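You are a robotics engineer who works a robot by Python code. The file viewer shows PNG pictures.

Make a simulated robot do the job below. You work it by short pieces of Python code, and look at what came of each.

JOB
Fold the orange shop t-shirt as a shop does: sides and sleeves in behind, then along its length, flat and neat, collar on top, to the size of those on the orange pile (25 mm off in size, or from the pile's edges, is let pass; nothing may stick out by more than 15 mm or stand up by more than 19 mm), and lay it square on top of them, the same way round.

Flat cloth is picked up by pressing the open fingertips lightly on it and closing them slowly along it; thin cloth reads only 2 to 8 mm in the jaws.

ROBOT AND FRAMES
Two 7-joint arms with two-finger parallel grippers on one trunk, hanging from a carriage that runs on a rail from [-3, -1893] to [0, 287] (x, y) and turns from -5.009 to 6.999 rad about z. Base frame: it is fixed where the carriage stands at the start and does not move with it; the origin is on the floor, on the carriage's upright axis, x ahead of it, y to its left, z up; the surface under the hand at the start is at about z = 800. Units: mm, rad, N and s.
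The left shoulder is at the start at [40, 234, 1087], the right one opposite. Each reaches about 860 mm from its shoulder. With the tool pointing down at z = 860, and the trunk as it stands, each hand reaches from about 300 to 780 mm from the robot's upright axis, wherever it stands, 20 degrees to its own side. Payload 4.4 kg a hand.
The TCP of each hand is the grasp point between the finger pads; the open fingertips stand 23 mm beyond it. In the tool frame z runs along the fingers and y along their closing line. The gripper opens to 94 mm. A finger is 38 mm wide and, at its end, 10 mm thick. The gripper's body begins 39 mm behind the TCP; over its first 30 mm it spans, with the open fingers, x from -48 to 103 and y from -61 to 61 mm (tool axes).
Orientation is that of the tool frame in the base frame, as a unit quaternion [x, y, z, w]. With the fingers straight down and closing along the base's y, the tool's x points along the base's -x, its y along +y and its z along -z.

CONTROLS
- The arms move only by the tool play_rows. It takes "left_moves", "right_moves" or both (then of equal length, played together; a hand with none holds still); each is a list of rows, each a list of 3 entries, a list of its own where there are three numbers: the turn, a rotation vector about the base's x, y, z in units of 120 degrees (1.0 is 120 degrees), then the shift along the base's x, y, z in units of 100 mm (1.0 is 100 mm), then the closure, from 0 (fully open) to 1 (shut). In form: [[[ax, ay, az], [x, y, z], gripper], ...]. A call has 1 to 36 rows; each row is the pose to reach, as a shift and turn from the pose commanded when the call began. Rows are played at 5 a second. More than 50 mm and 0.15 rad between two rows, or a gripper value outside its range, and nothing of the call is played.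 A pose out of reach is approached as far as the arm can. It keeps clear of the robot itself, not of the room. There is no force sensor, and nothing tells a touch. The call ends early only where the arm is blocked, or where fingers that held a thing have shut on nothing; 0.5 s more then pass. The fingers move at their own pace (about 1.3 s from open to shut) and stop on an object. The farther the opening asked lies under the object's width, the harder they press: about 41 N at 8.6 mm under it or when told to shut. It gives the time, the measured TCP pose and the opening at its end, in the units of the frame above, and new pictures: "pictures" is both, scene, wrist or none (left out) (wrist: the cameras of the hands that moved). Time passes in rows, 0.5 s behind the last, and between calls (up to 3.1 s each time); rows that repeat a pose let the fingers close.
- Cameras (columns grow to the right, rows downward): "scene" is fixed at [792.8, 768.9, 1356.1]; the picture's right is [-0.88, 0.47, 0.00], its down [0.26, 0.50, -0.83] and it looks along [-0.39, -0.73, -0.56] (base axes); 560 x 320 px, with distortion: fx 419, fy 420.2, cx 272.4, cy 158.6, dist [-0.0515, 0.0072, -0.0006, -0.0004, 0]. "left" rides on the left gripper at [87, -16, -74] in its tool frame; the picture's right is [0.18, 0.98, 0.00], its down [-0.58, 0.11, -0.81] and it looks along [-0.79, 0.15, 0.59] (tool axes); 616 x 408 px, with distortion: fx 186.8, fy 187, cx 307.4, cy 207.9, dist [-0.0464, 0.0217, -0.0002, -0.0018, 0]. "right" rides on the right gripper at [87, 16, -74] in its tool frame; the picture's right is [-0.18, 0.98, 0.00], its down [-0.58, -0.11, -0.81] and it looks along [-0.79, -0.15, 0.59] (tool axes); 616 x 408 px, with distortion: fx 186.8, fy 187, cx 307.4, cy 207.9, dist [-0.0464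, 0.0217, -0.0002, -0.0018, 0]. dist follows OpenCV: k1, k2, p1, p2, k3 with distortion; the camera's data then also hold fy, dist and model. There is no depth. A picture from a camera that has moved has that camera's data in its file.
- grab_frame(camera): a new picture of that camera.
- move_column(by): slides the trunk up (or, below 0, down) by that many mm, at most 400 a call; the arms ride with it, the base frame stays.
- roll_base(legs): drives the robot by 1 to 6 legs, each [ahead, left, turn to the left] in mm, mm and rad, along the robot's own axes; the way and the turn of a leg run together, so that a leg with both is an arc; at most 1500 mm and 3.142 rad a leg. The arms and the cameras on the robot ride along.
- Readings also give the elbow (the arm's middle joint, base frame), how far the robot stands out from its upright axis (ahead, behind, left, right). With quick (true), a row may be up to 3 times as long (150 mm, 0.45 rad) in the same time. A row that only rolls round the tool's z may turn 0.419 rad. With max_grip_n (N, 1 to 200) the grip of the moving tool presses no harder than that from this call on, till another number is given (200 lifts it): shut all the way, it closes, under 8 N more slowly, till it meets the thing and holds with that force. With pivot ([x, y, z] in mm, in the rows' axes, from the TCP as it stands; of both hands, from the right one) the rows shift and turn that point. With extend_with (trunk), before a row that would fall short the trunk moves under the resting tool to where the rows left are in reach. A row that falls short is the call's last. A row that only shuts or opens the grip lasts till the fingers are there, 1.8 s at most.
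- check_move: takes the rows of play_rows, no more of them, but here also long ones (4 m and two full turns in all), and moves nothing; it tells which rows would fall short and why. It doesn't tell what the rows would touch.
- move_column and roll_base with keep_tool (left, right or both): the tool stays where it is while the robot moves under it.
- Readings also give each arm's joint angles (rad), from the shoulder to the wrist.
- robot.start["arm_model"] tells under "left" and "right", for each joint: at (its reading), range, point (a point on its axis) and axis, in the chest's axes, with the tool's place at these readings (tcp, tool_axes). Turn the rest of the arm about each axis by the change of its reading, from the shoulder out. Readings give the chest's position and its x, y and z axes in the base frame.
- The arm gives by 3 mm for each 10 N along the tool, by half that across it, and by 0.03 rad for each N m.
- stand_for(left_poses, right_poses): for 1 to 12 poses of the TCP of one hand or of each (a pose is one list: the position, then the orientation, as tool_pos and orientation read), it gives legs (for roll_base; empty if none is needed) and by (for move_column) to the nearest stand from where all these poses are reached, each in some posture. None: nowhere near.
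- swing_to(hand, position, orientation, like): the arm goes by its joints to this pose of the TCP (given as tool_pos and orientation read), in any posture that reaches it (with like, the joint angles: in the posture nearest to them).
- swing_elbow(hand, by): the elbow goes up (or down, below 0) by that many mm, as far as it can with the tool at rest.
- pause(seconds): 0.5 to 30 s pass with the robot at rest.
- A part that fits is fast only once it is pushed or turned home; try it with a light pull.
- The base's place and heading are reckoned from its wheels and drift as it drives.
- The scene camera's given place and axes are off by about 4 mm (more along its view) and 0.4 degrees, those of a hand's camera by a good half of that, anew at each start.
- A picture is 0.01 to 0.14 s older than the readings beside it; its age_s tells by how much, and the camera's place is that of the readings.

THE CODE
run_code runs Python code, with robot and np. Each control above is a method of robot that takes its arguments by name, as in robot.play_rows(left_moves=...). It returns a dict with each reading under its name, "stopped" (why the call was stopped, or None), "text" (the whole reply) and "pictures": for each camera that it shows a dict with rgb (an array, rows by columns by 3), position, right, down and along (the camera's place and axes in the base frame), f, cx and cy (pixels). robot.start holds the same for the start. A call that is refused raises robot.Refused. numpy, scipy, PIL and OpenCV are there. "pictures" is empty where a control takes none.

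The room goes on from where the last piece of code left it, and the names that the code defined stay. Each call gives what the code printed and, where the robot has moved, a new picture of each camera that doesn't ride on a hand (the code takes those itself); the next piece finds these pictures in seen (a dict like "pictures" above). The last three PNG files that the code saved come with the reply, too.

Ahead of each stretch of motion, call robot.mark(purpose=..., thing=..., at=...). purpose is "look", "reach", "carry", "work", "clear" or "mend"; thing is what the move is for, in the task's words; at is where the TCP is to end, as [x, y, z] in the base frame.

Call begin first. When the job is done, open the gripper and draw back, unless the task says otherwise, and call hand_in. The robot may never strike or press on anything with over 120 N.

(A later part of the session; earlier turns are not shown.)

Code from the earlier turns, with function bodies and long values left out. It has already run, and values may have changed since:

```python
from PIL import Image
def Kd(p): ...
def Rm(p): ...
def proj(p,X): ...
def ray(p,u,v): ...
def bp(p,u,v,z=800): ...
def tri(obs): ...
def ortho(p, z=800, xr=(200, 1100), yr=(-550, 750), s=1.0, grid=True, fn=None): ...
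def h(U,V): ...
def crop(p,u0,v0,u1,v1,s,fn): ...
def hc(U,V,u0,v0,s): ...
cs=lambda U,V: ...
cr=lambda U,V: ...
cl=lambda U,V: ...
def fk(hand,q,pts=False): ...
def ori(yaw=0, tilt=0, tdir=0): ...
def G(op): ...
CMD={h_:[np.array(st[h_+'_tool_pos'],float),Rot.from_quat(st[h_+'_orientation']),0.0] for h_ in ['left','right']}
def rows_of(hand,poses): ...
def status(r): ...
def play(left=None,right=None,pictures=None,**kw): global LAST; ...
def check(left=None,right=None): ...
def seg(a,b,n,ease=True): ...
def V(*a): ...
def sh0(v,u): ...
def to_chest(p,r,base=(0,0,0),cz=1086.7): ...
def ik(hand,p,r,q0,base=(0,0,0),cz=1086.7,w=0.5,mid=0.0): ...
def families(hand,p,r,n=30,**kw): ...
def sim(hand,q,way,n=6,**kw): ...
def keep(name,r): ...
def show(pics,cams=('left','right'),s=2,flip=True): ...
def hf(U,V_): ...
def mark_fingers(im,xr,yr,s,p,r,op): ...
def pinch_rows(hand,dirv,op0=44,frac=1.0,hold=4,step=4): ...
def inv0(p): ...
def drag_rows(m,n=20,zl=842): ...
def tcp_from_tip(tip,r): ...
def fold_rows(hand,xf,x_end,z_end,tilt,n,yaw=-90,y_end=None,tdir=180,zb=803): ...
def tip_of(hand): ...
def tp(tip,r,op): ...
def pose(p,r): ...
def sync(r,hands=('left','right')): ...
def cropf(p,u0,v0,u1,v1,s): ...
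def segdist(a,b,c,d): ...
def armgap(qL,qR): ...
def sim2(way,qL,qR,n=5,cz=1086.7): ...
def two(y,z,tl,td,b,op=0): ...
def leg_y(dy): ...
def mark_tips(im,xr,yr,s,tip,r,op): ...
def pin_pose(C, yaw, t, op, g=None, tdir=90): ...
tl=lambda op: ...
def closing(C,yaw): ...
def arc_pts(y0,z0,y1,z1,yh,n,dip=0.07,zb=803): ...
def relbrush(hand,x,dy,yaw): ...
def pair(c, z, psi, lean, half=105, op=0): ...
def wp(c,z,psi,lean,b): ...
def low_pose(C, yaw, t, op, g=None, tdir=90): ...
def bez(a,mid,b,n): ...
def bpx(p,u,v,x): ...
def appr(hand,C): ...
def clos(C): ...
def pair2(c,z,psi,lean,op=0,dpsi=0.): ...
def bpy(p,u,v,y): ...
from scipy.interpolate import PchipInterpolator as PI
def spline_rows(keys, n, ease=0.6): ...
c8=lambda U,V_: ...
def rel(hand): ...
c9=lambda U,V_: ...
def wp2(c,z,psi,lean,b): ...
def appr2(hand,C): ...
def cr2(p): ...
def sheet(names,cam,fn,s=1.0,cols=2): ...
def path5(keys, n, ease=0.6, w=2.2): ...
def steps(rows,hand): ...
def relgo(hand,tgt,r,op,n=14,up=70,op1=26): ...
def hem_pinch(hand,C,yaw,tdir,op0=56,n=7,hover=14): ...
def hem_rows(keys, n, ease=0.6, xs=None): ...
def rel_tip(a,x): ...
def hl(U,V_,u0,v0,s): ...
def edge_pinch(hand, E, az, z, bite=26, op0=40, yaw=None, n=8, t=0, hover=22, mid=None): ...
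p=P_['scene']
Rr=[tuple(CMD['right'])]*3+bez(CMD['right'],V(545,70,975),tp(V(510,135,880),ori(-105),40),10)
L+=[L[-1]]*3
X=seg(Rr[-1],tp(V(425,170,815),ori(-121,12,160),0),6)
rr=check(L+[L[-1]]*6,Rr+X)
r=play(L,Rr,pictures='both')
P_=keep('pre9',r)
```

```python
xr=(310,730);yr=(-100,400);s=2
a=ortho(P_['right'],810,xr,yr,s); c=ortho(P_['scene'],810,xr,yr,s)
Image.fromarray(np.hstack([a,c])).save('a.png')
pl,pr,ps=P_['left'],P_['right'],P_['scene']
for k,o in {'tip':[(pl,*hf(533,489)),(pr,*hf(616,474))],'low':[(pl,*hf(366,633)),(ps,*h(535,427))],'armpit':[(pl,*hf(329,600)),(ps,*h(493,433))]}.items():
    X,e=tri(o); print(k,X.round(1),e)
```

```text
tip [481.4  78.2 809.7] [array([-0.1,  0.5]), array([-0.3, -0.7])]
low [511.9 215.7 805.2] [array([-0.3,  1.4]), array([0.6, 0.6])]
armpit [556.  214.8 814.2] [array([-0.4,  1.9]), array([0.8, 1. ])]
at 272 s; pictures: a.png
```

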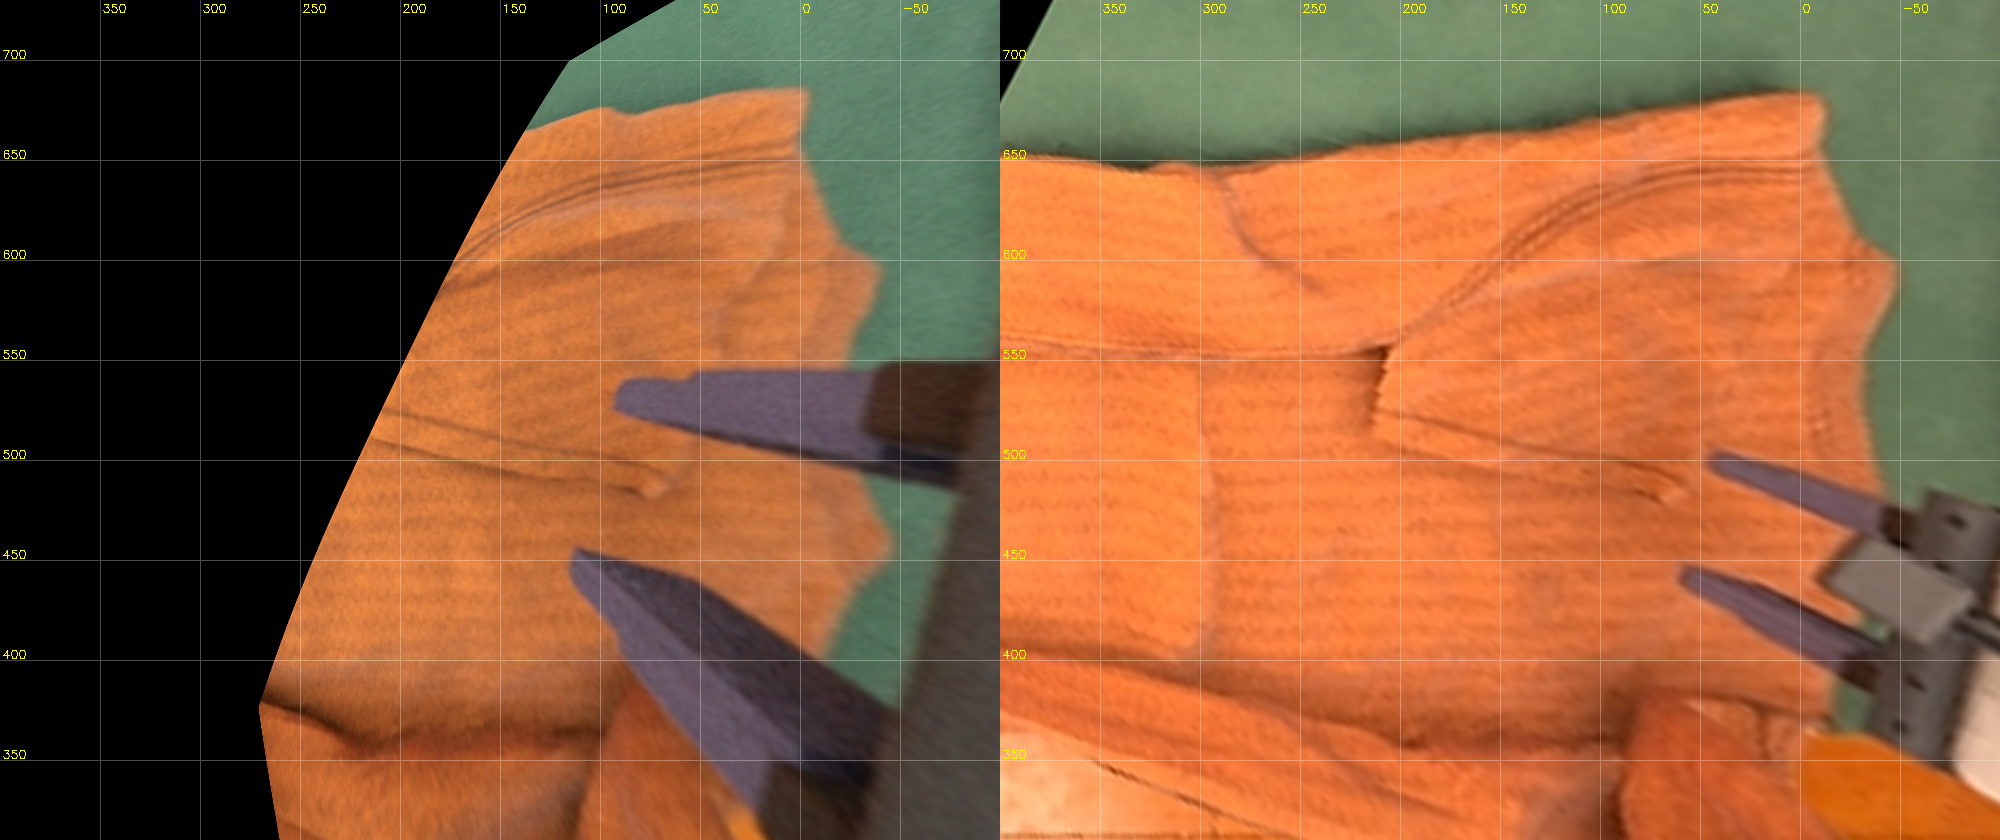

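```python
robot.mark(purpose='mend',thing='far sleeve of the orange t-shirt, drawn inward',at=[476,158,845])
Rr=edge_pinch('right',(492,128),168,806.8,yaw=-102,n=6)
t0=Rr[-1][0]+Rr[-1][1].apply([0,0,23]); print(t0)
Rr+=bez(Rr[-1],Rr[-1][0]+V(-4,4,26),tp(t0+V(-40,38,16),ori(-118,8,-28),0),8)
print(steps(Rr,'right')); rr=check(None,Rr)
if 'every row' in rr['text']:
    r=play(None,Rr,pictures='both'); P_=keep('pull9',r); show(P_,('scene','right'))
    xr=(310,730);yr=(-100,400);s=2
    Image.fromarray(np.hstack([ortho(P_['right'],808,xr,yr,s),ortho(P_['scene'],808,xr,yr,s)])).save('a.png')
```

```text
[515.96461622 122.90616357 806.8       ]
(np.float64(11.3), 0.048)
every row is in reach
wall 113.6
t 278.3 stopped None base [-5.9, 278.9, -0.243] chest [0.6, 280.1, 1086.9]
  left [324.5 149.7 944.4] err [ 0.5 -0.3  0.2] [-0.   0.1 -0. ] open 3.6 q [1.852, 0.101, -1.758, 2.131, 1.525, -1.456, 1.007] elb [449.0, 418.0, 1185.0]
  right [473.3 162.2 845.3] err [ 0.2 -0.2 -0.3] [0.  0.1 0. ] open 3.1 q [1.897, 0.131, -2.213, 1.763, -1.473, 0.97, 0.211] elb [328.0, -67.0, 1189.0]
at 278 s; pictures: scene, v_scene.png, v_right.png, a.png
```

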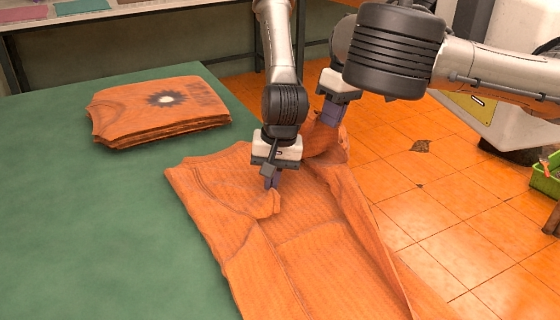

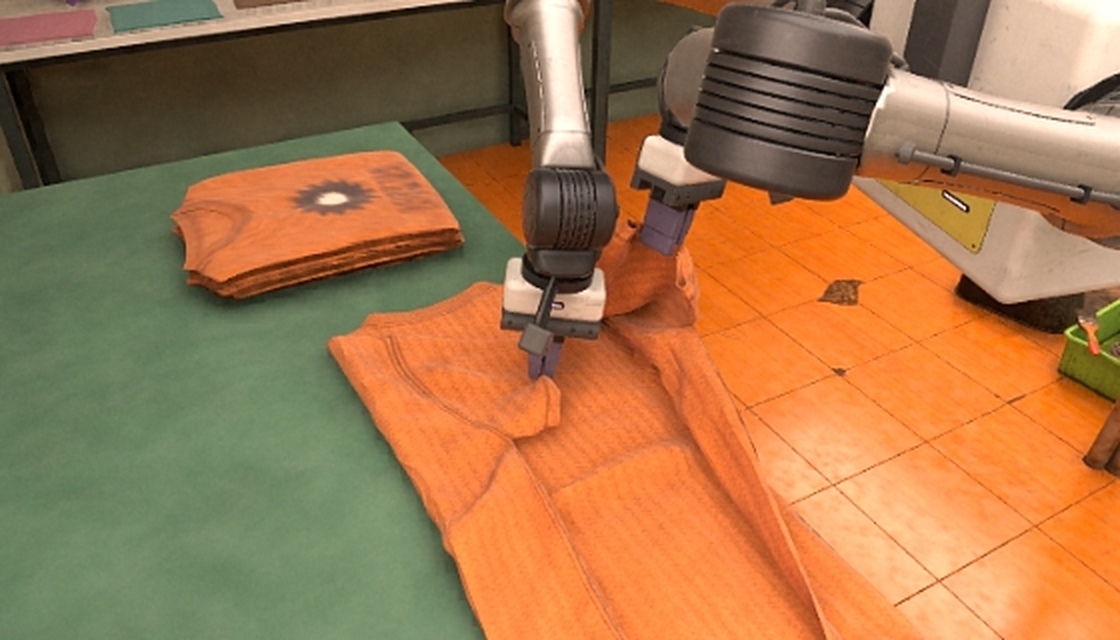

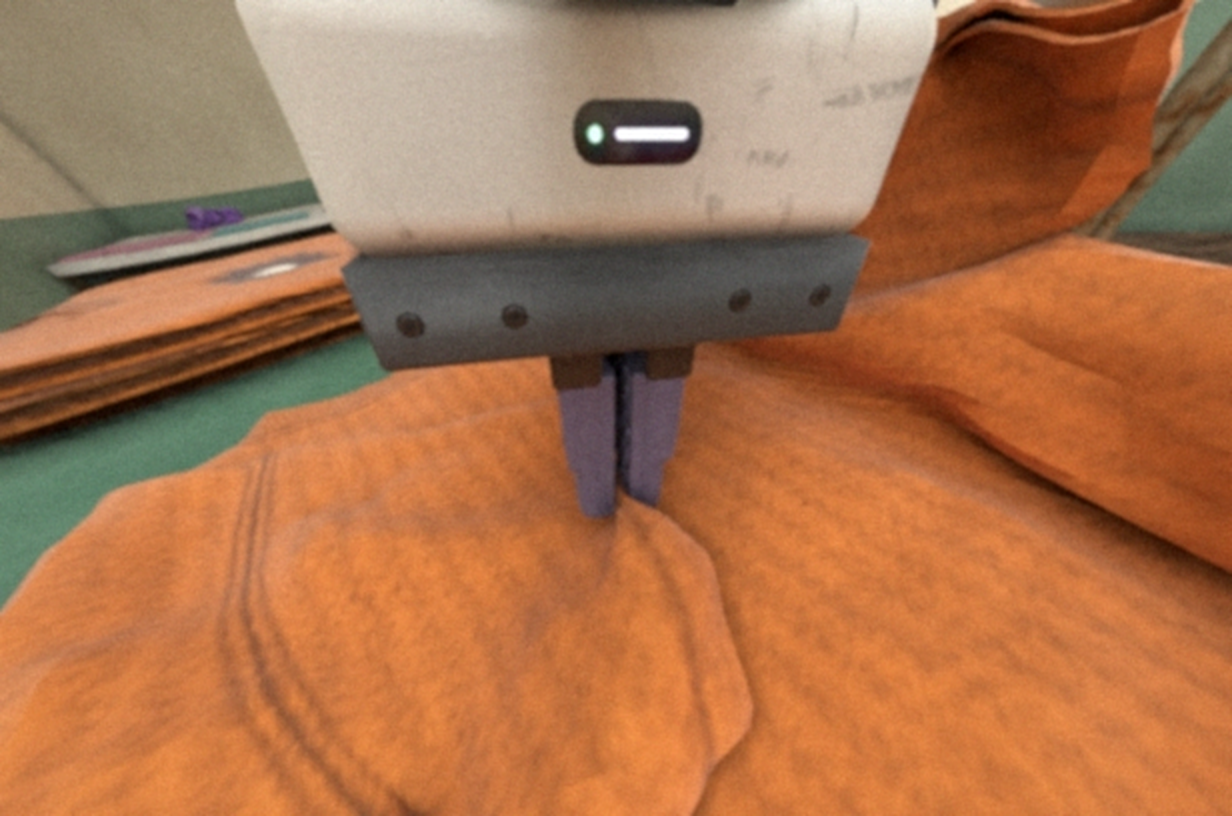

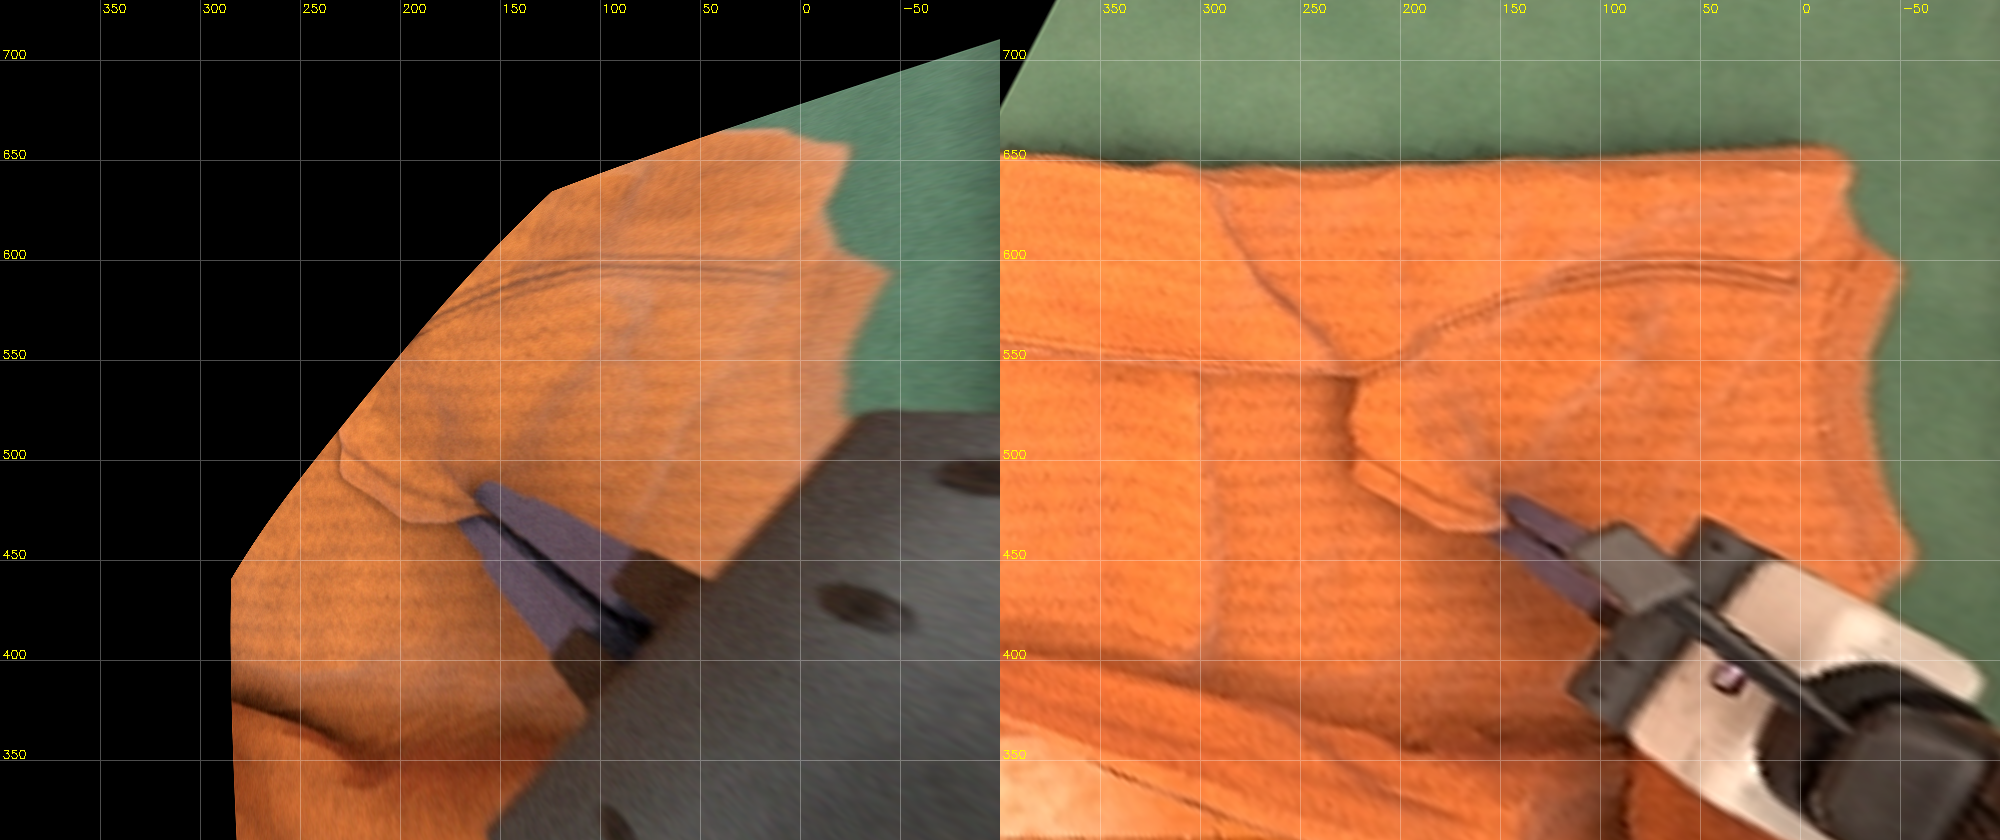

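```python
def rel_brush(hand,az,yaw,z,dist=24,op=28,lean0=0,up=45):
    # let go with the inner finger at rest, then stroke outward along az and rise
    nv=V(np.cos(np.radians(az)),np.sin(np.radians(az)),0); t0=tip_of(hand); b=V(t0[0],t0[1],z); r=ori(yaw)
    a=seg(CMD[hand],tp(b,r,0),3,False)
    a.append(tp(b+nv*6,r,16)); a.append(tp(b+nv*(op-4)/2,r,op)); a.append(tp(b+nv*((op-4)/2+3),r,op))
    a+=seg(a[-1],tp(b+nv*((op-4)/2+dist),r,op),3,False)
    a+=seg(a[-1],tp(b+nv*((op-4)/2+dist-4)+V(0,0,up),r,op),3,False)
    return a
robot.mark(purpose='mend',thing='far sleeve of the orange t-shirt, let go and smoothed',at=[560,-70,973])
Rr=rel_brush('right',152,-118,812.5,dist=22)
Rr+=bez(Rr[-1],V(510,150,960),tp(V(570,-65,950),ori(-80),44),11)
print(steps(Rr,'right')); rr=check(None,Rr)
if 'every row' in rr['text']:
    r=play(None,Rr,pictures='both'); P_=keep('rel9',r); show(P_,('scene',))
    xr=(310,730);yr=(-100,400);s=2
    Image.fromarray(ortho(P_['scene'],808,xr,yr,s)).save('a.png')
    pl=robot.grab_frame(camera='left')['pictures']; show(pl,('left',)); P_['left']=pl['left']
```

```text
(np.float64(36.7), 0.075)
every row is in reach
wall 91.0
t 283.5 stopped None base [-5.9, 279.0, -0.243] chest [0.5, 280.3, 1086.3]
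  left [324.  149.9 944.1] err [-0.  -0.1 -0.1] [-0.   0.1 -0. ] open 3.6 q [1.852, 0.101, -1.756, 2.131, 1.525, -1.457, 1.007] elb [449.0, 418.0, 1185.0]
  right [569.7 -65.  972.8] err [-0.3  0.  -0.2] [ 0.  -0.2 -0. ] open 43.7 q [1.894, 0.489, -2.011, 1.288, -1.215, 1.388, -1.283] elb [268.0, -183.0, 1183.0]
at 284 s; pictures: scene, v_scene.png, a.png, v_left.png
```

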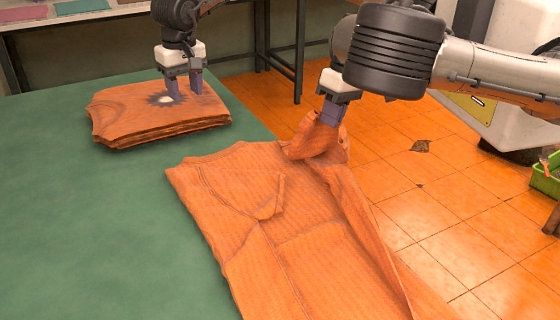

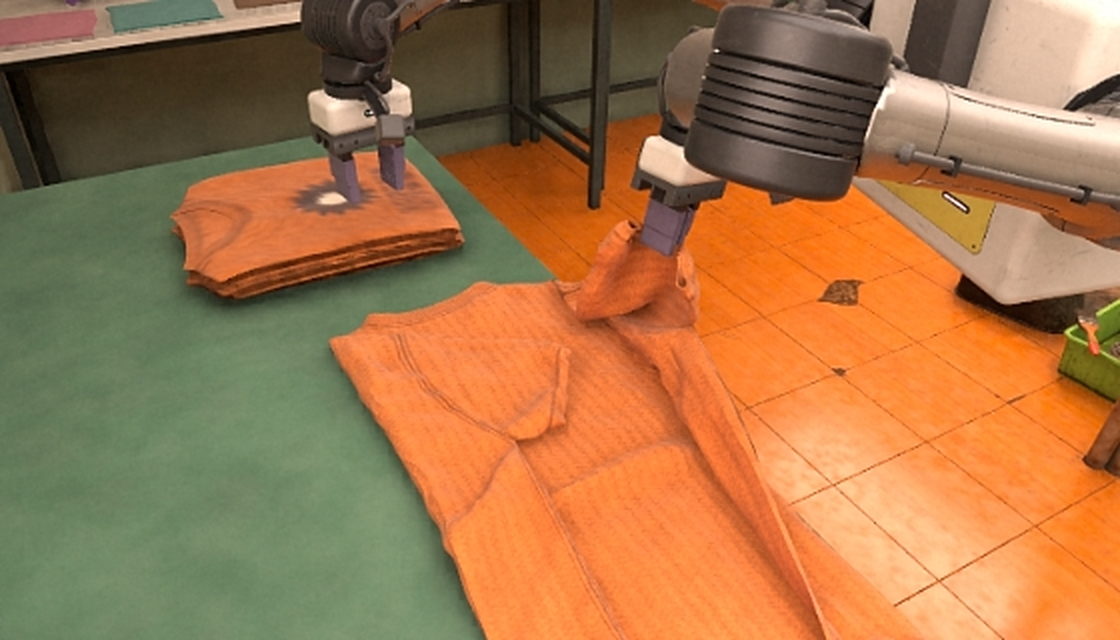

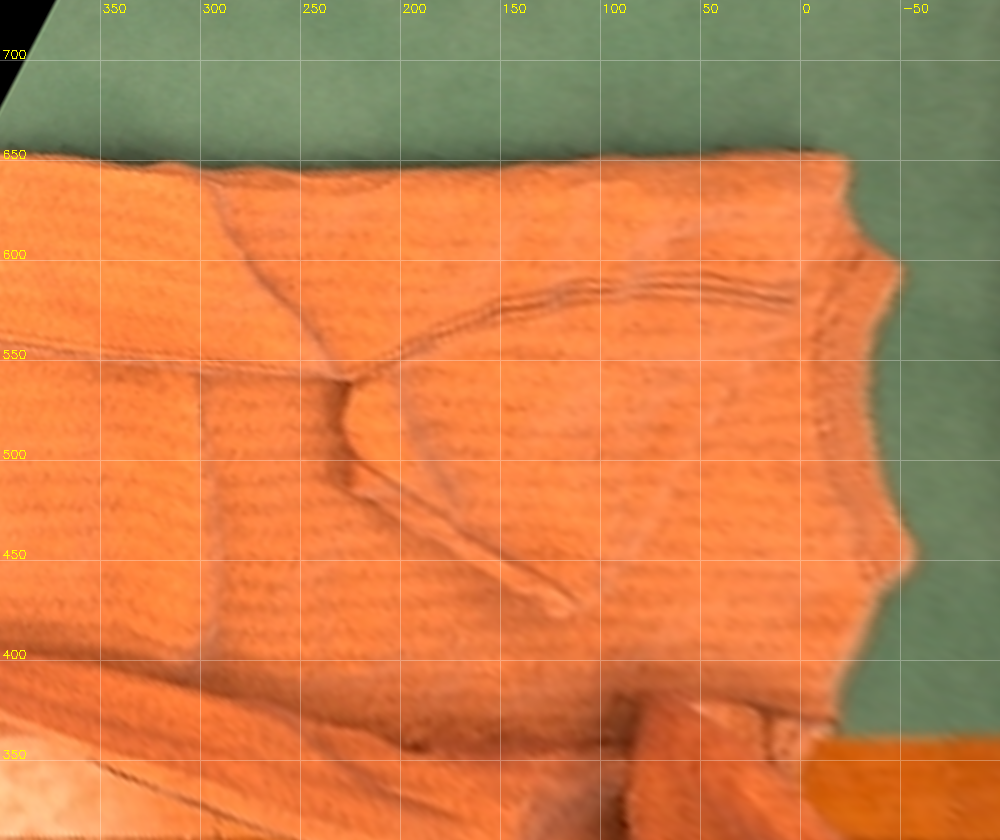

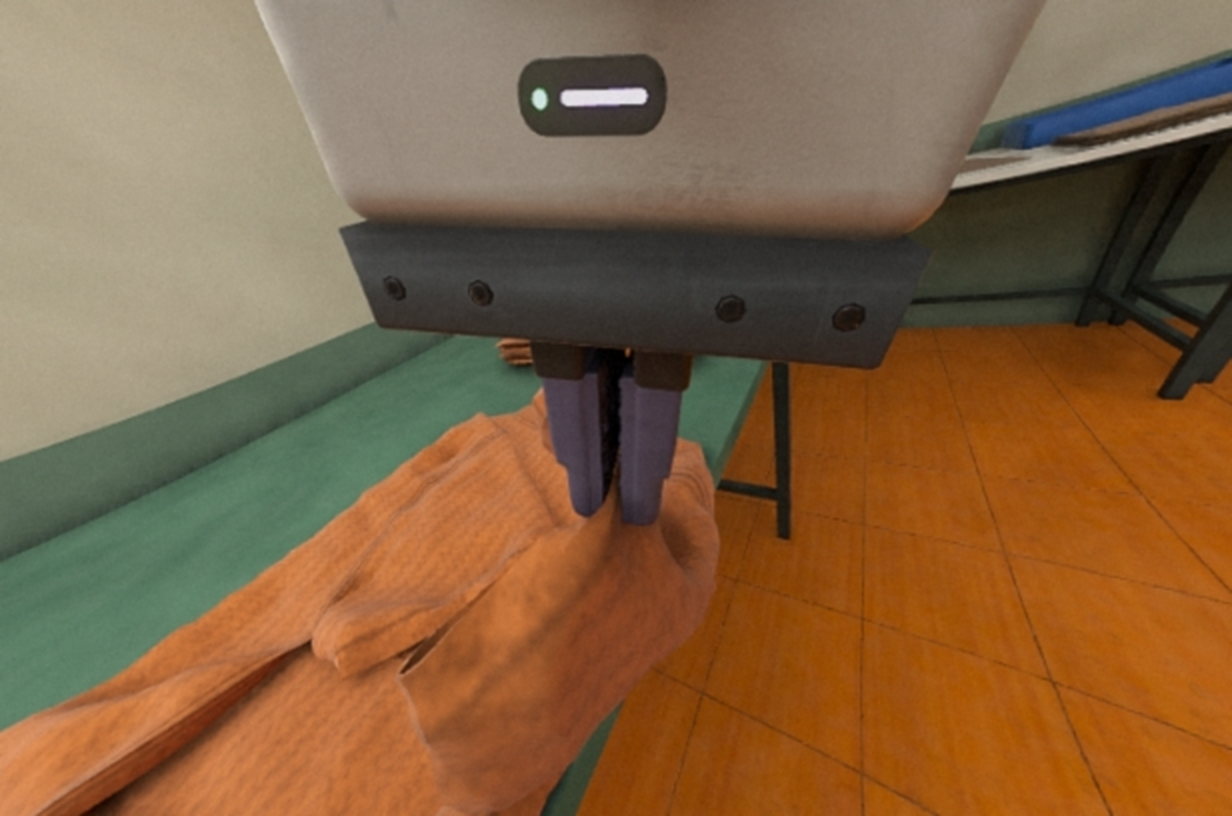

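```python
A=cropf(P_['left'],120,250,260,370,7)
B=np.array(Image.fromarray(P_['scene']['rgb'][165:249,220:318]).resize((980,840),Image.BICUBIC))
Image.fromarray(np.hstack([A,B])).save('b.png')
pl,ps=P_['left'],P_['scene']
for k,o in {'low':[(pl,*hf(340,672)),(ps,*h(566,428))],'armpit':[(pl,*hf(310,642)),(ps,*h(516,441))]}.items():
    X,e=tri(o); print(k,X.round(1),e)
for x in (500,510,520,530): print(bpx(pl,*hf(335,603),x).round(0), bpx(pl,*hf(313,635),x).round(0))
```

```text
low [490.7 237.  813.9] [array([ 0.1, -0.6]), array([-0.2, -0.2])]
armpit [539.8 234.2 811.5] [array([-0.9,  3.6]), array([1.4, 1.5])]
[500. 218. 845.] [500. 233. 839.]
[510. 217. 838.] [510. 233. 832.]
[520. 217. 831.] [520. 233. 825.]
[530. 216. 824.] [530. 234. 818.]
at 284 s; pictures: b.png
```

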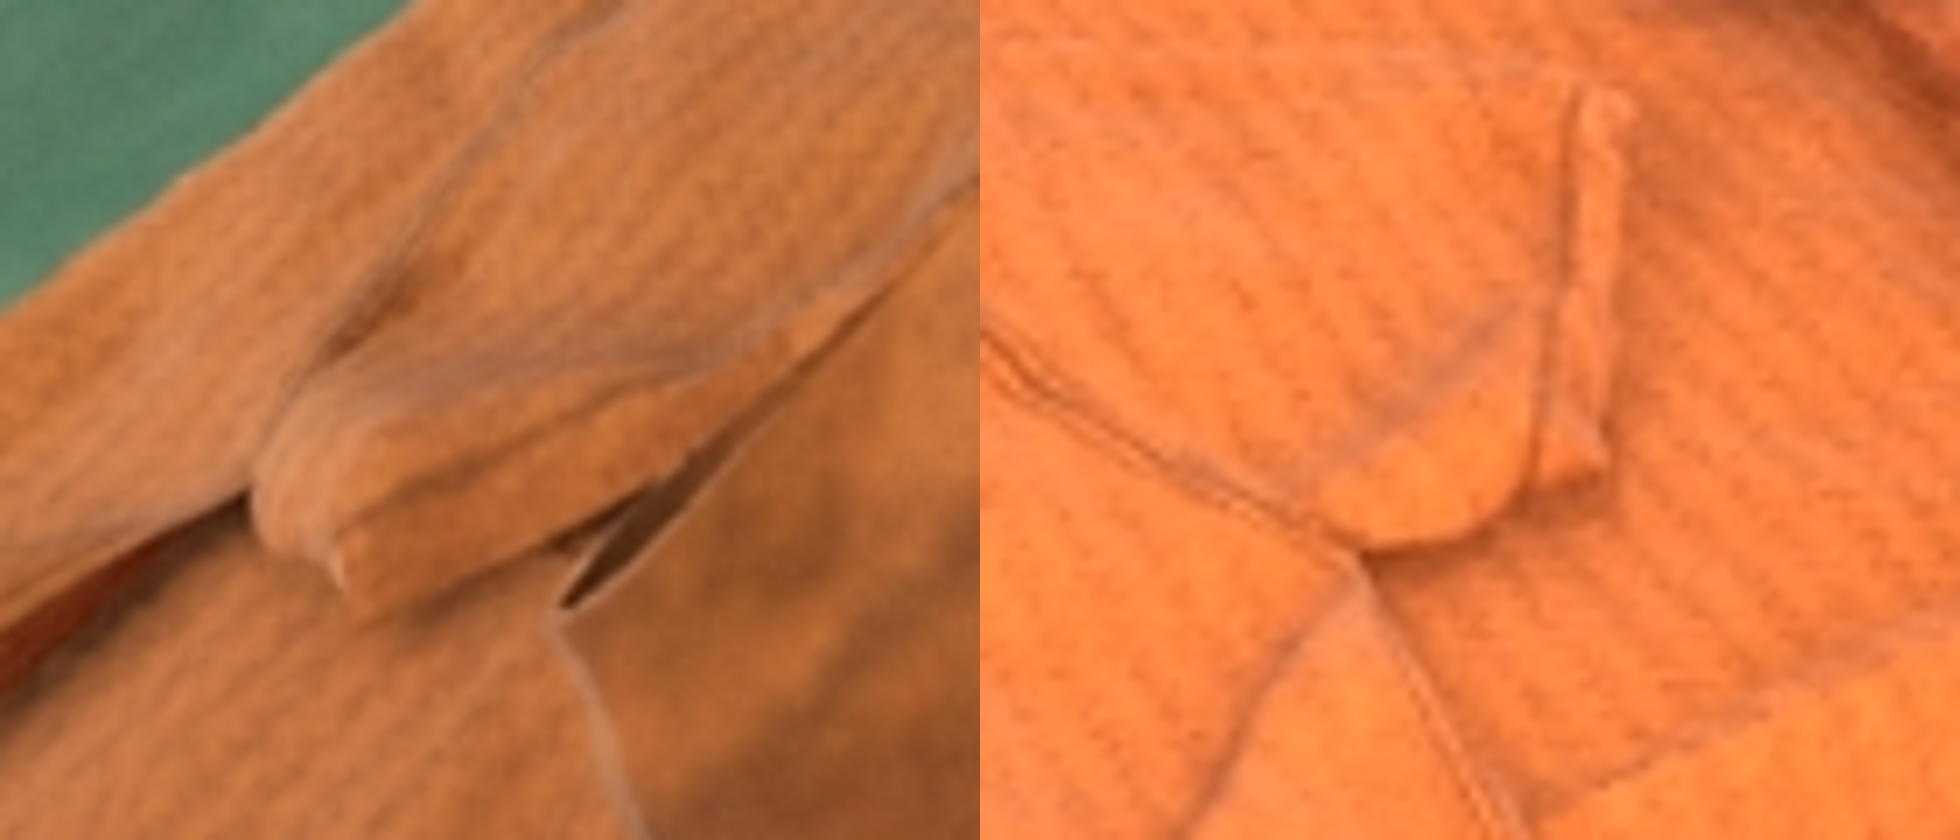

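```python
robot.mark(purpose='mend',thing='far sleeve of the orange t-shirt, smoothed',at=[488,268,834])
rq=ori(-156)
Rr=bez(CMD['right'],V(550,120,950),tp(V(530,168,830),rq,10),13)
Rr+=seg(Rr[-1],tp(V(523,184,812.5),rq,10),2,False)
Rr+=seg(Rr[-1],tp(V(488,268,810.5),rq,10),7,False)
Rr+=seg(Rr[-1],tp(V(492,270,860),rq,10),3,False)
Rr+=bez(Rr[-1],V(540,200,970),tp(V(570,-65,950),ori(-80),44),14)
print(steps(Rr,'right')); rr=check(None,Rr)
if 'every row' in rr['text']:
    r=play(None,Rr,pictures='both'); P_=keep('rel9b',r)
    P_['left']=robot.grab_frame(camera='left')['pictures']['left']
    xr=(310,730);yr=(-100,400);s=2
    Image.fromarray(ortho(P_['scene'],808,xr,yr,s)).save('a.png')
    A=cropf(P_['left'],100,250,240,370,7)
    B=np.array(Image.fromarray(P_['scene']['rgb'][165:249,220:318]).resize((980,840),Image.BICUBIC))
    Image.fromarray(np.hstack([A,B])).save('b.png')
```

```text
(np.float64(35.3), 0.127)
Traceback (most recent call last):
  File "code106", line 8, in <module>
    print(steps(Rr,'right')); rr=check(None,Rr)
                                 ~~~~~^^^^^^^^^
  File "code6", line 40, in check
    r=robot.check_move(**a); print(r['text']); return r
Refused: the rows must be a list of 1 to 36 entries
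at 284 s; pictures: none, as the robot has not moved
```

```python
Rr=Rr[:25]
Rr+=bez(Rr[-1],V(540,170,960),tp(V(575,-55,950),ori(-88),44),11)
print(len(Rr),steps(Rr,'right')); rr=check(None,Rr)
if 'every row' in rr['text']:
    r=play(None,Rr,pictures='both'); P_=keep('rel9b',r)
    P_['left']=robot.grab_frame(camera='left')['pictures']['left']
    xr=(310,730);yr=(-100,400);s=2
    Image.fromarray(ortho(P_['scene'],808,xr,yr,s)).save('a.png')
    A=cropf(P_['left'],100,250,240,370,7)
    B=np.array(Image.fromarray(P_['scene']['rgb'][165:249,220:318]).resize((980,840),Image.BICUBIC))
    Image.fromarray(np.hstack([A,B])).save('b.png')
```

```text
36 (np.float64(41.1), 0.135)
every row is in reach
wall 124.4
t 291.6 stopped None base [-5.9, 279.0, -0.243] chest [0.5, 280.2, 1087.0]
  left [324.  149.8 944.2] err [-0.  -0.2 -0. ] [-0.   0.1 -0. ] open 3.6 q [1.85, 0.099, -1.758, 2.131, 1.524, -1.456, 1.007] elb [449.0, 418.0, 1185.0]
  right [575.  -55.6 972.5] err [ 0.  -0.6 -0.5] [ 0.  -0.2  0.3] open 43.7 q [1.885, 0.464, -2.002, 1.269, -1.213, 1.389, -1.14] elb [274.0, -175.0, 1182.0]
at 292 s; pictures: scene, a.png, b.png
```

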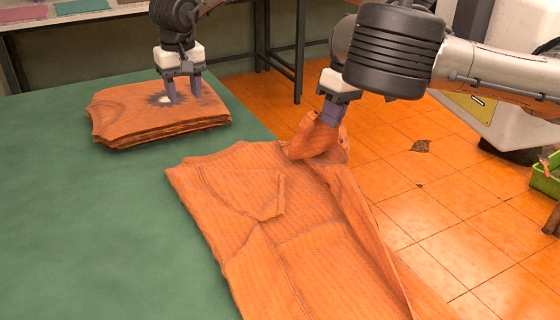

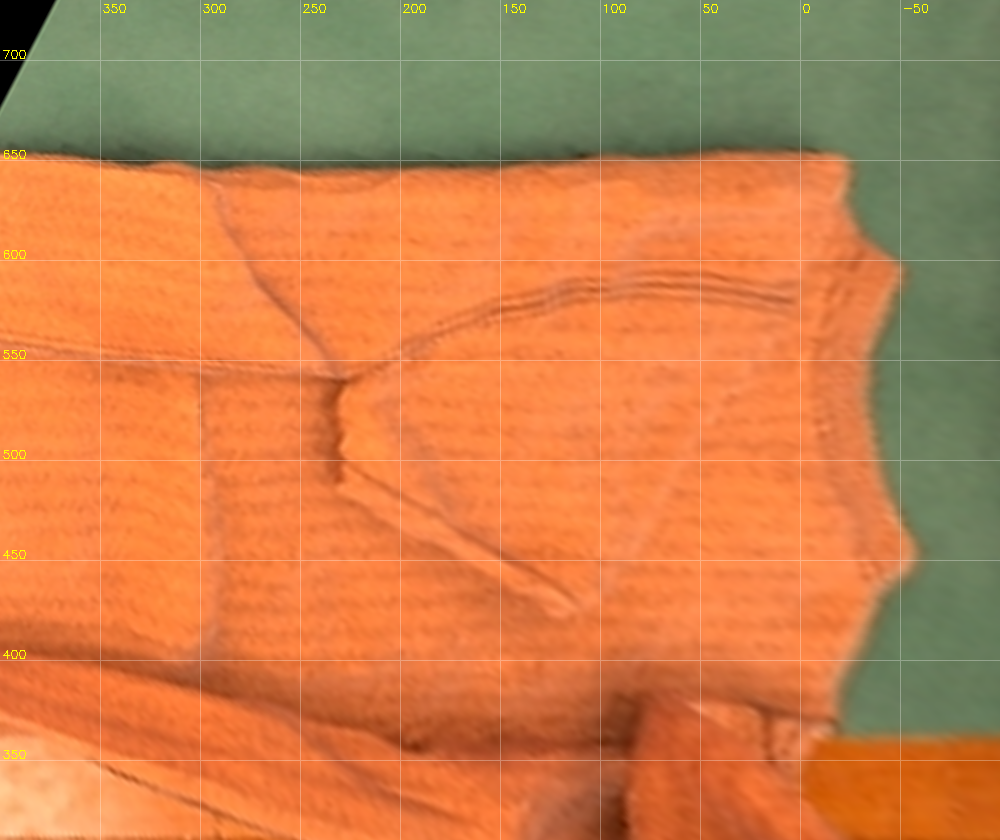

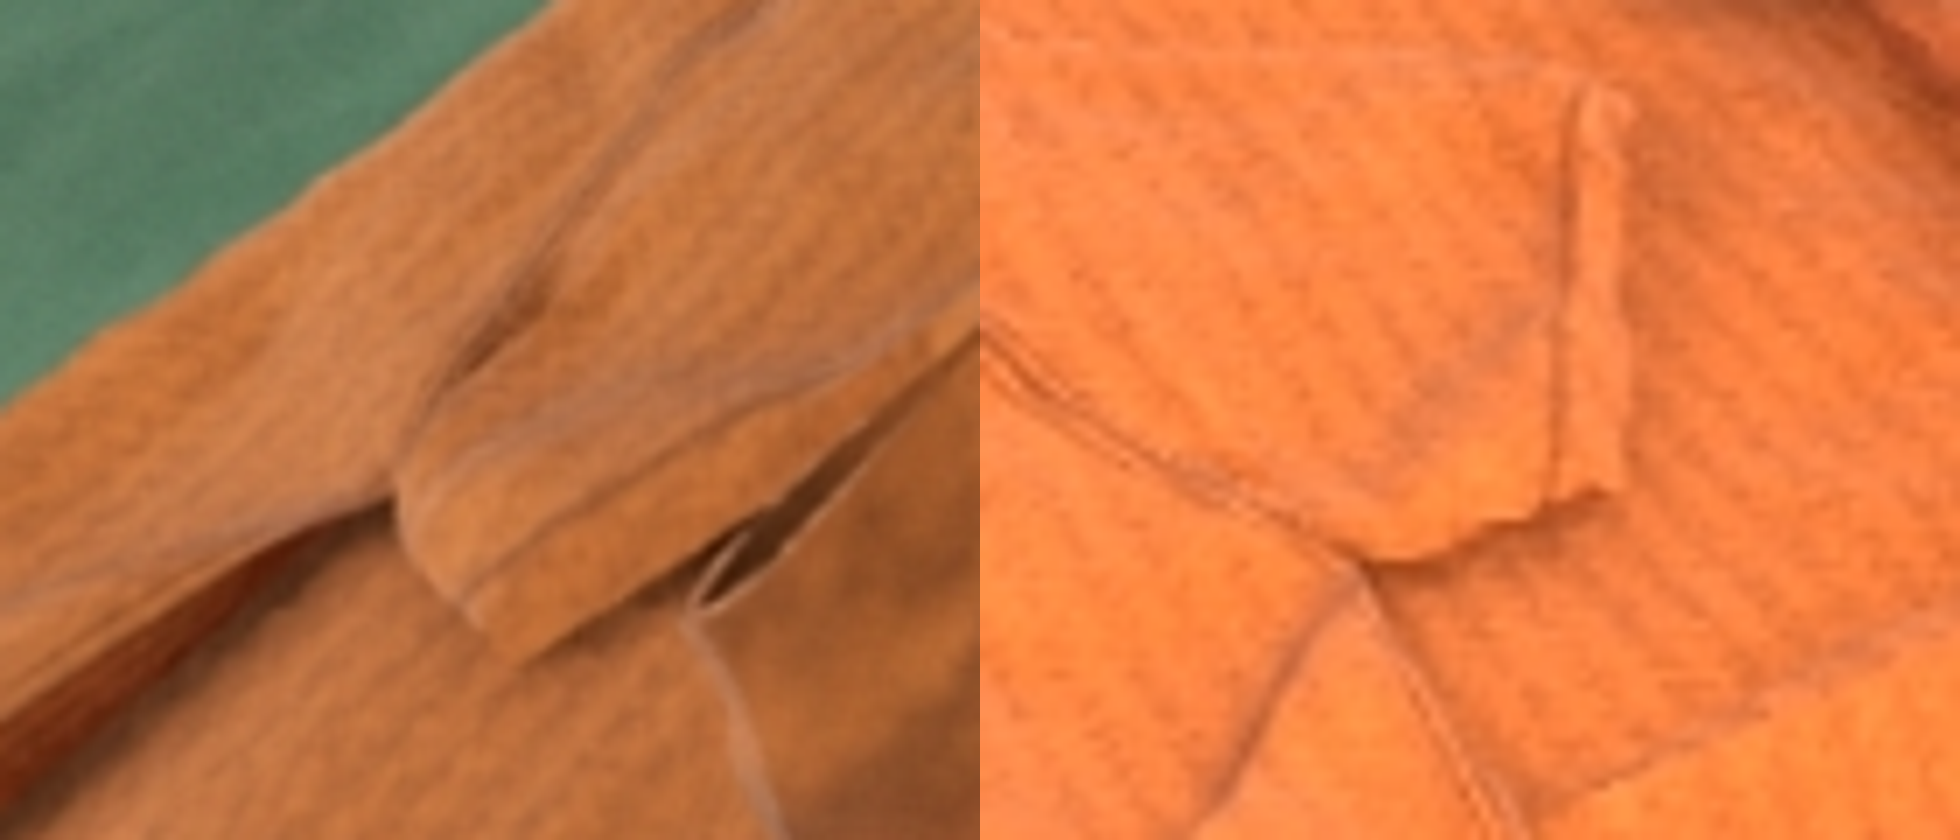

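```python
robot.mark(purpose='mend',thing='near sleeve of the orange t-shirt, laid inward',at=[563,167,851])
def keyrows(keys,n,ease=0.6,op=0):
    # keys: x,y,z,yaw,tilt,tdir ; first key is the present pose
    K=np.array(keys,float); d=np.concatenate([[0],np.cumsum(np.linalg.norm(np.diff(K[:,:3],axis=0),axis=1))])
    K2=np.column_stack([K[:,:4],K[:,4]*np.cos(np.radians(K[:,5])),K[:,4]*np.sin(np.radians(K[:,5]))]); f=PI(d/d[-1],K2); out=[]
    for i in range(1,n+1):
        s=i/n; s=(1-ease)*s+ease*(3*s*s-2*s**3); x,y,z,yw,a,b=f(s)
        out.append(tp(V(x,y,z),ori(yw,np.hypot(a,b),np.degrees(np.arctan2(b,a))),op))
    return out
L=keyrows([(330,150,922,-72,15,0),(400,152,942,-70,6,0),(480,157,912,-66,3,205),(538,162,864,-63,8,208),(560,165,829,-61,10,209)],16)
print(steps(L,'left')); rr=check(L)
if 'every row' in rr['text']:
    r=play(L,pictures='both'); P_=keep('lay9',r); show(P_,('scene','left'))
    P_['right']=robot.grab_frame(camera='right')['pictures']['right']
    xr=(310,730);yr=(-100,400);s=2
    Image.fromarray(np.hstack([ortho(P_['right'],808,xr,yr,s),ortho(P_['scene'],808,xr,yr,s)])).save('a.png')
```

```text
(np.float64(24.0), 0.046)
every row is in reach
wall 65.5
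t 295.3 stopped None base [-5.9, 278.9, -0.243] chest [0.6, 280.2, 1091.8]
  left [563.2 166.3 852.1] err [-0.3 -0.6  0.4] [ 0.2 -0.2 -0.3] open 3.6 q [1.52, 0.274, -1.723, 1.323, 1.735, -1.361, 0.194] elb [470.0, 480.0, 1068.0]
  right [575.1 -55.3 972.6] err [ 0.1 -0.3 -0.4] [ 0.  -0.2  0.1] open 43.7 q [1.878, 0.464, -2.005, 1.272, -1.218, 1.381, -1.136] elb [275.0, -175.0, 1185.0]
at 298 s; pictures: scene, v_scene.png, v_left.png, a.png
```

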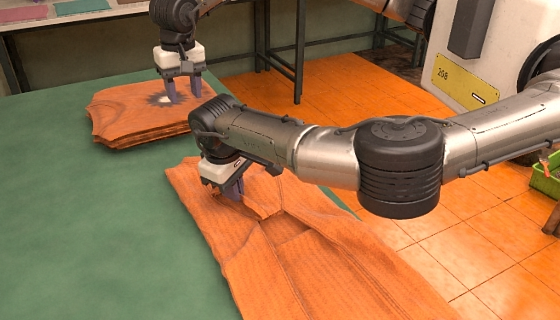

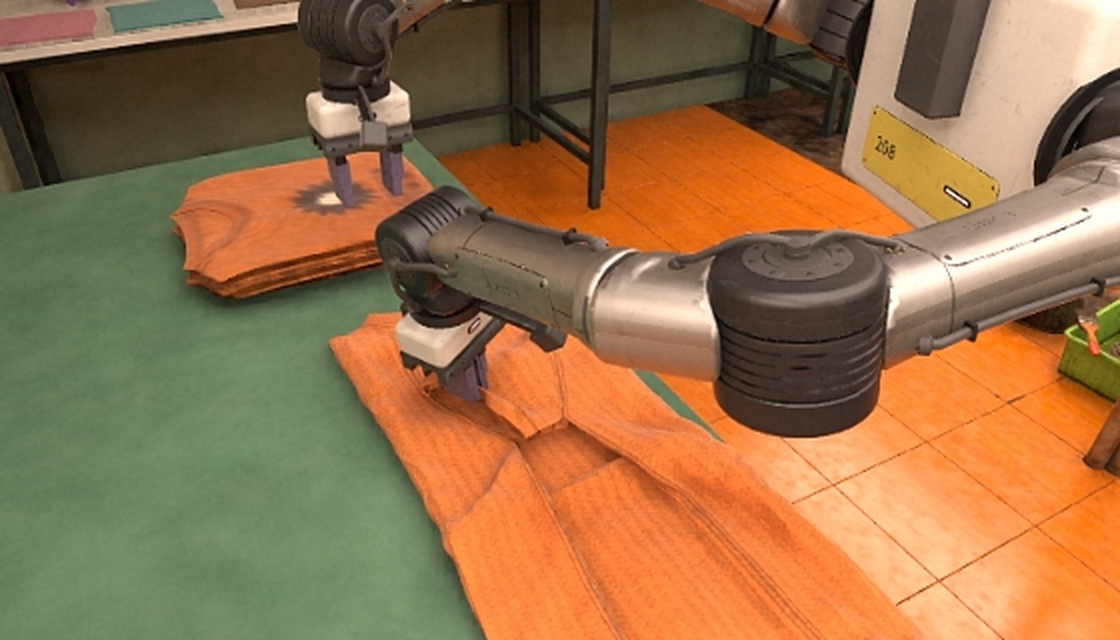

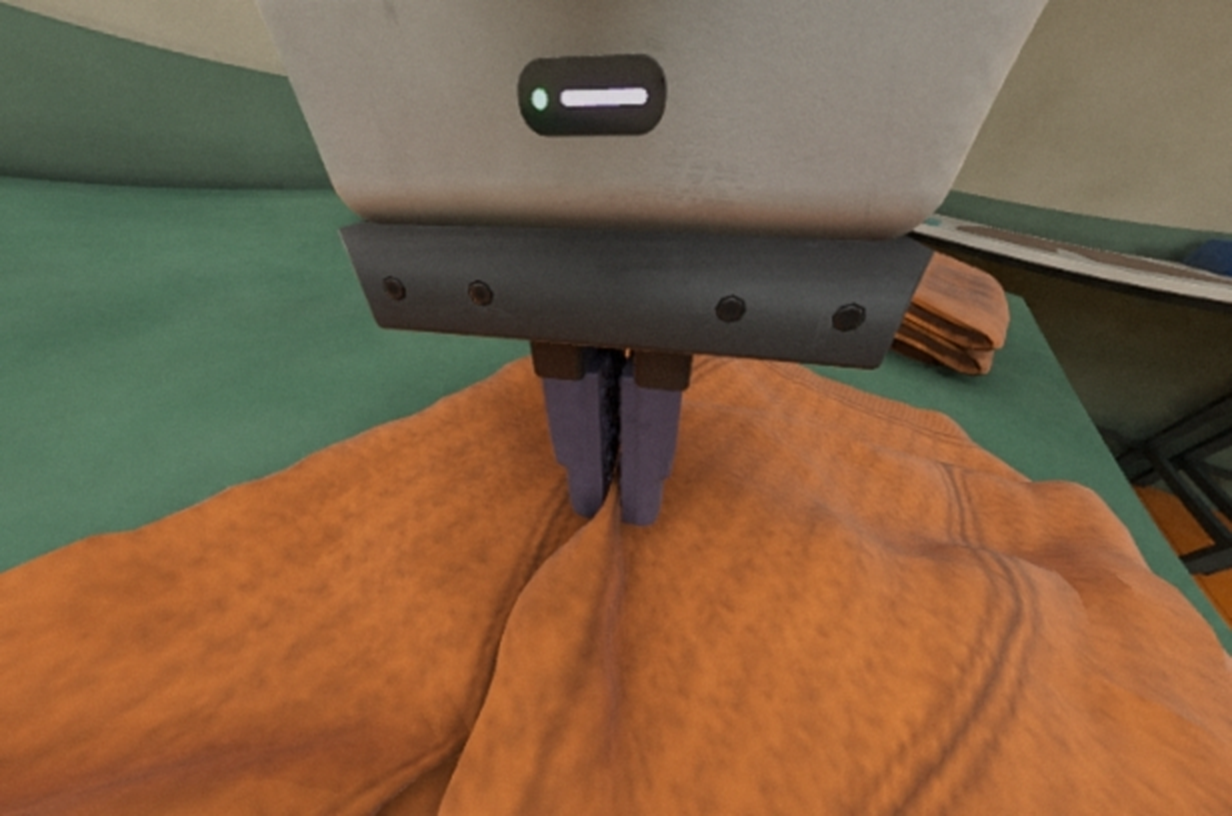

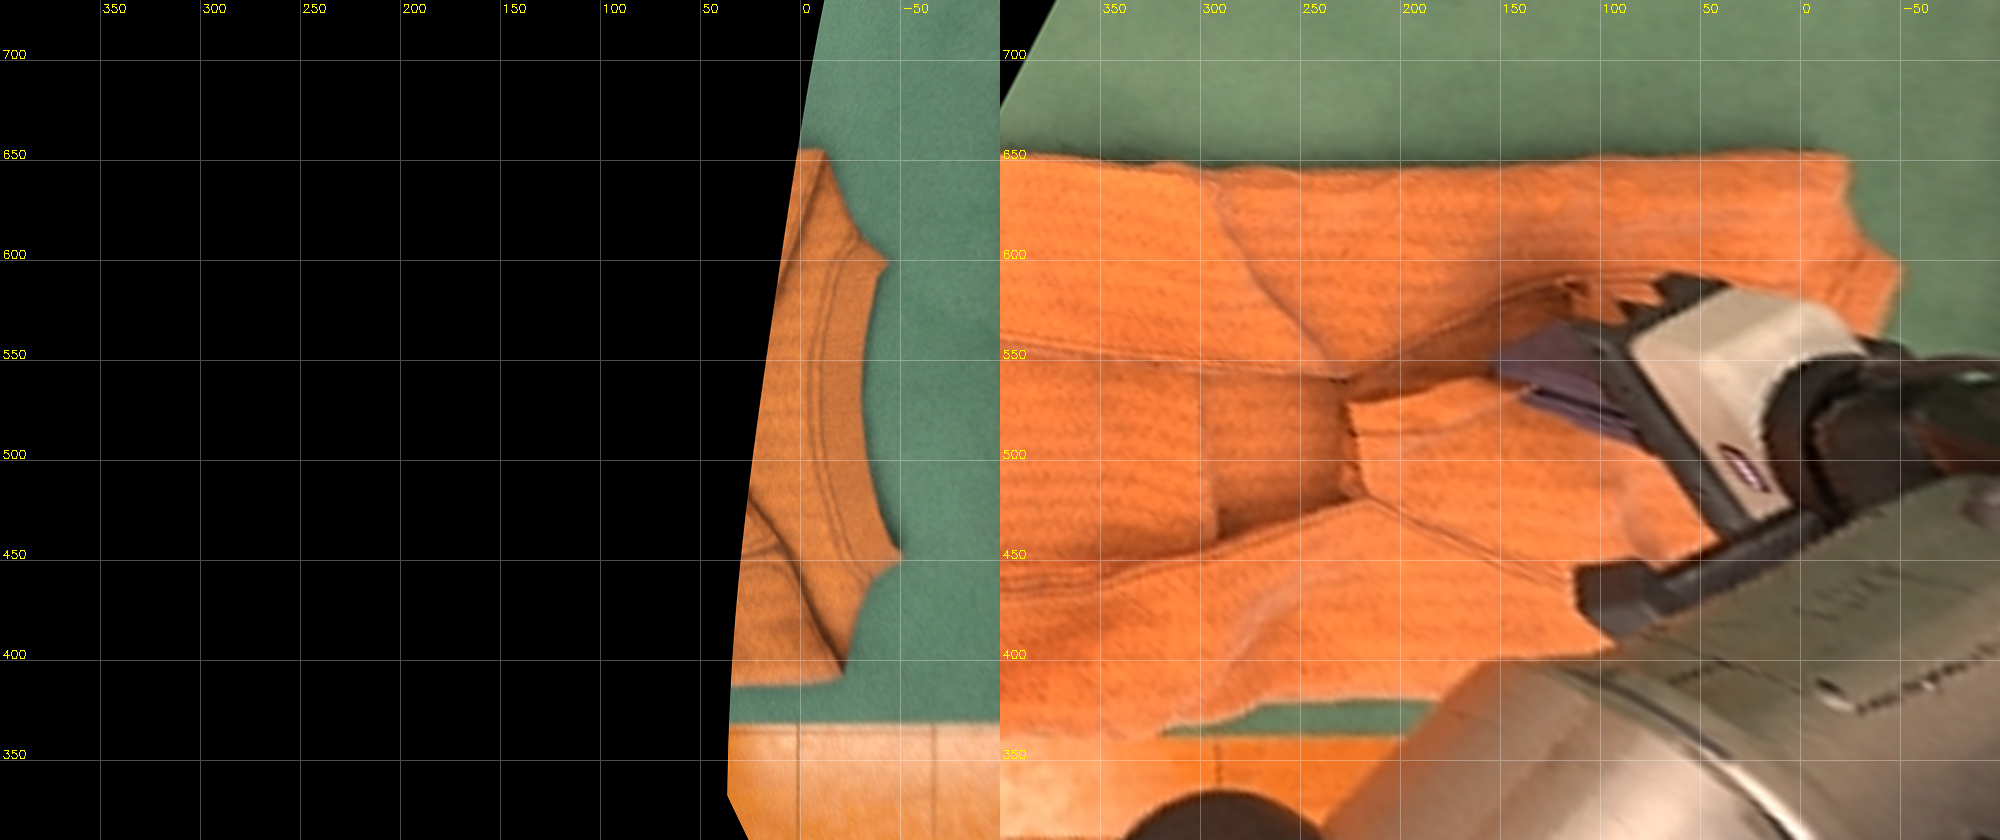

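```python
robot.mark(purpose='mend',thing='near sleeve of the orange t-shirt, let go and smoothed',at=[505,130,973])
L=rel_brush('left',29,-61,820,dist=22)
L+=seg(L[-1],tp(V(505,130,950),ori(-100),44),8)
print(steps(L,'left')); rr=check(L)
if 'every row' in rr['text']:
    r=play(L,pictures='both'); P_=keep('rel10',r); show(P_,('scene','left'))
    xr=(310,730);yr=(-100,400);s=2
    Image.fromarray(np.hstack([ortho(P_['left'],812,xr,yr,s),ortho(P_['scene'],812,xr,yr,s)])).save('a.png')
```

```text
(np.float64(19.7), 0.105)
every row is in reach
wall 50.8
t 302.1 stopped None base [-5.9, 279.0, -0.243] chest [0.5, 280.2, 1091.9]
  left [504.5 129.3 973.1] err [-0.5 -0.7  0.1] [-0.  -0.2  0.1] open 42.7 q [1.723, 0.204, -1.658, 1.517, 1.721, -1.524, -0.199] elb [464.9, 454.0, 1146.0]
  right [575.  -55.2 972.6] err [ 0.  -0.2 -0.4] [ 0.  -0.2  0.1] open 43.7 q [1.878, 0.464, -2.005, 1.272, -1.218, 1.381, -1.136] elb [275.0, -175.0, 1185.0]
at 302 s; pictures: scene, v_scene.png, v_left.png, a.png
```

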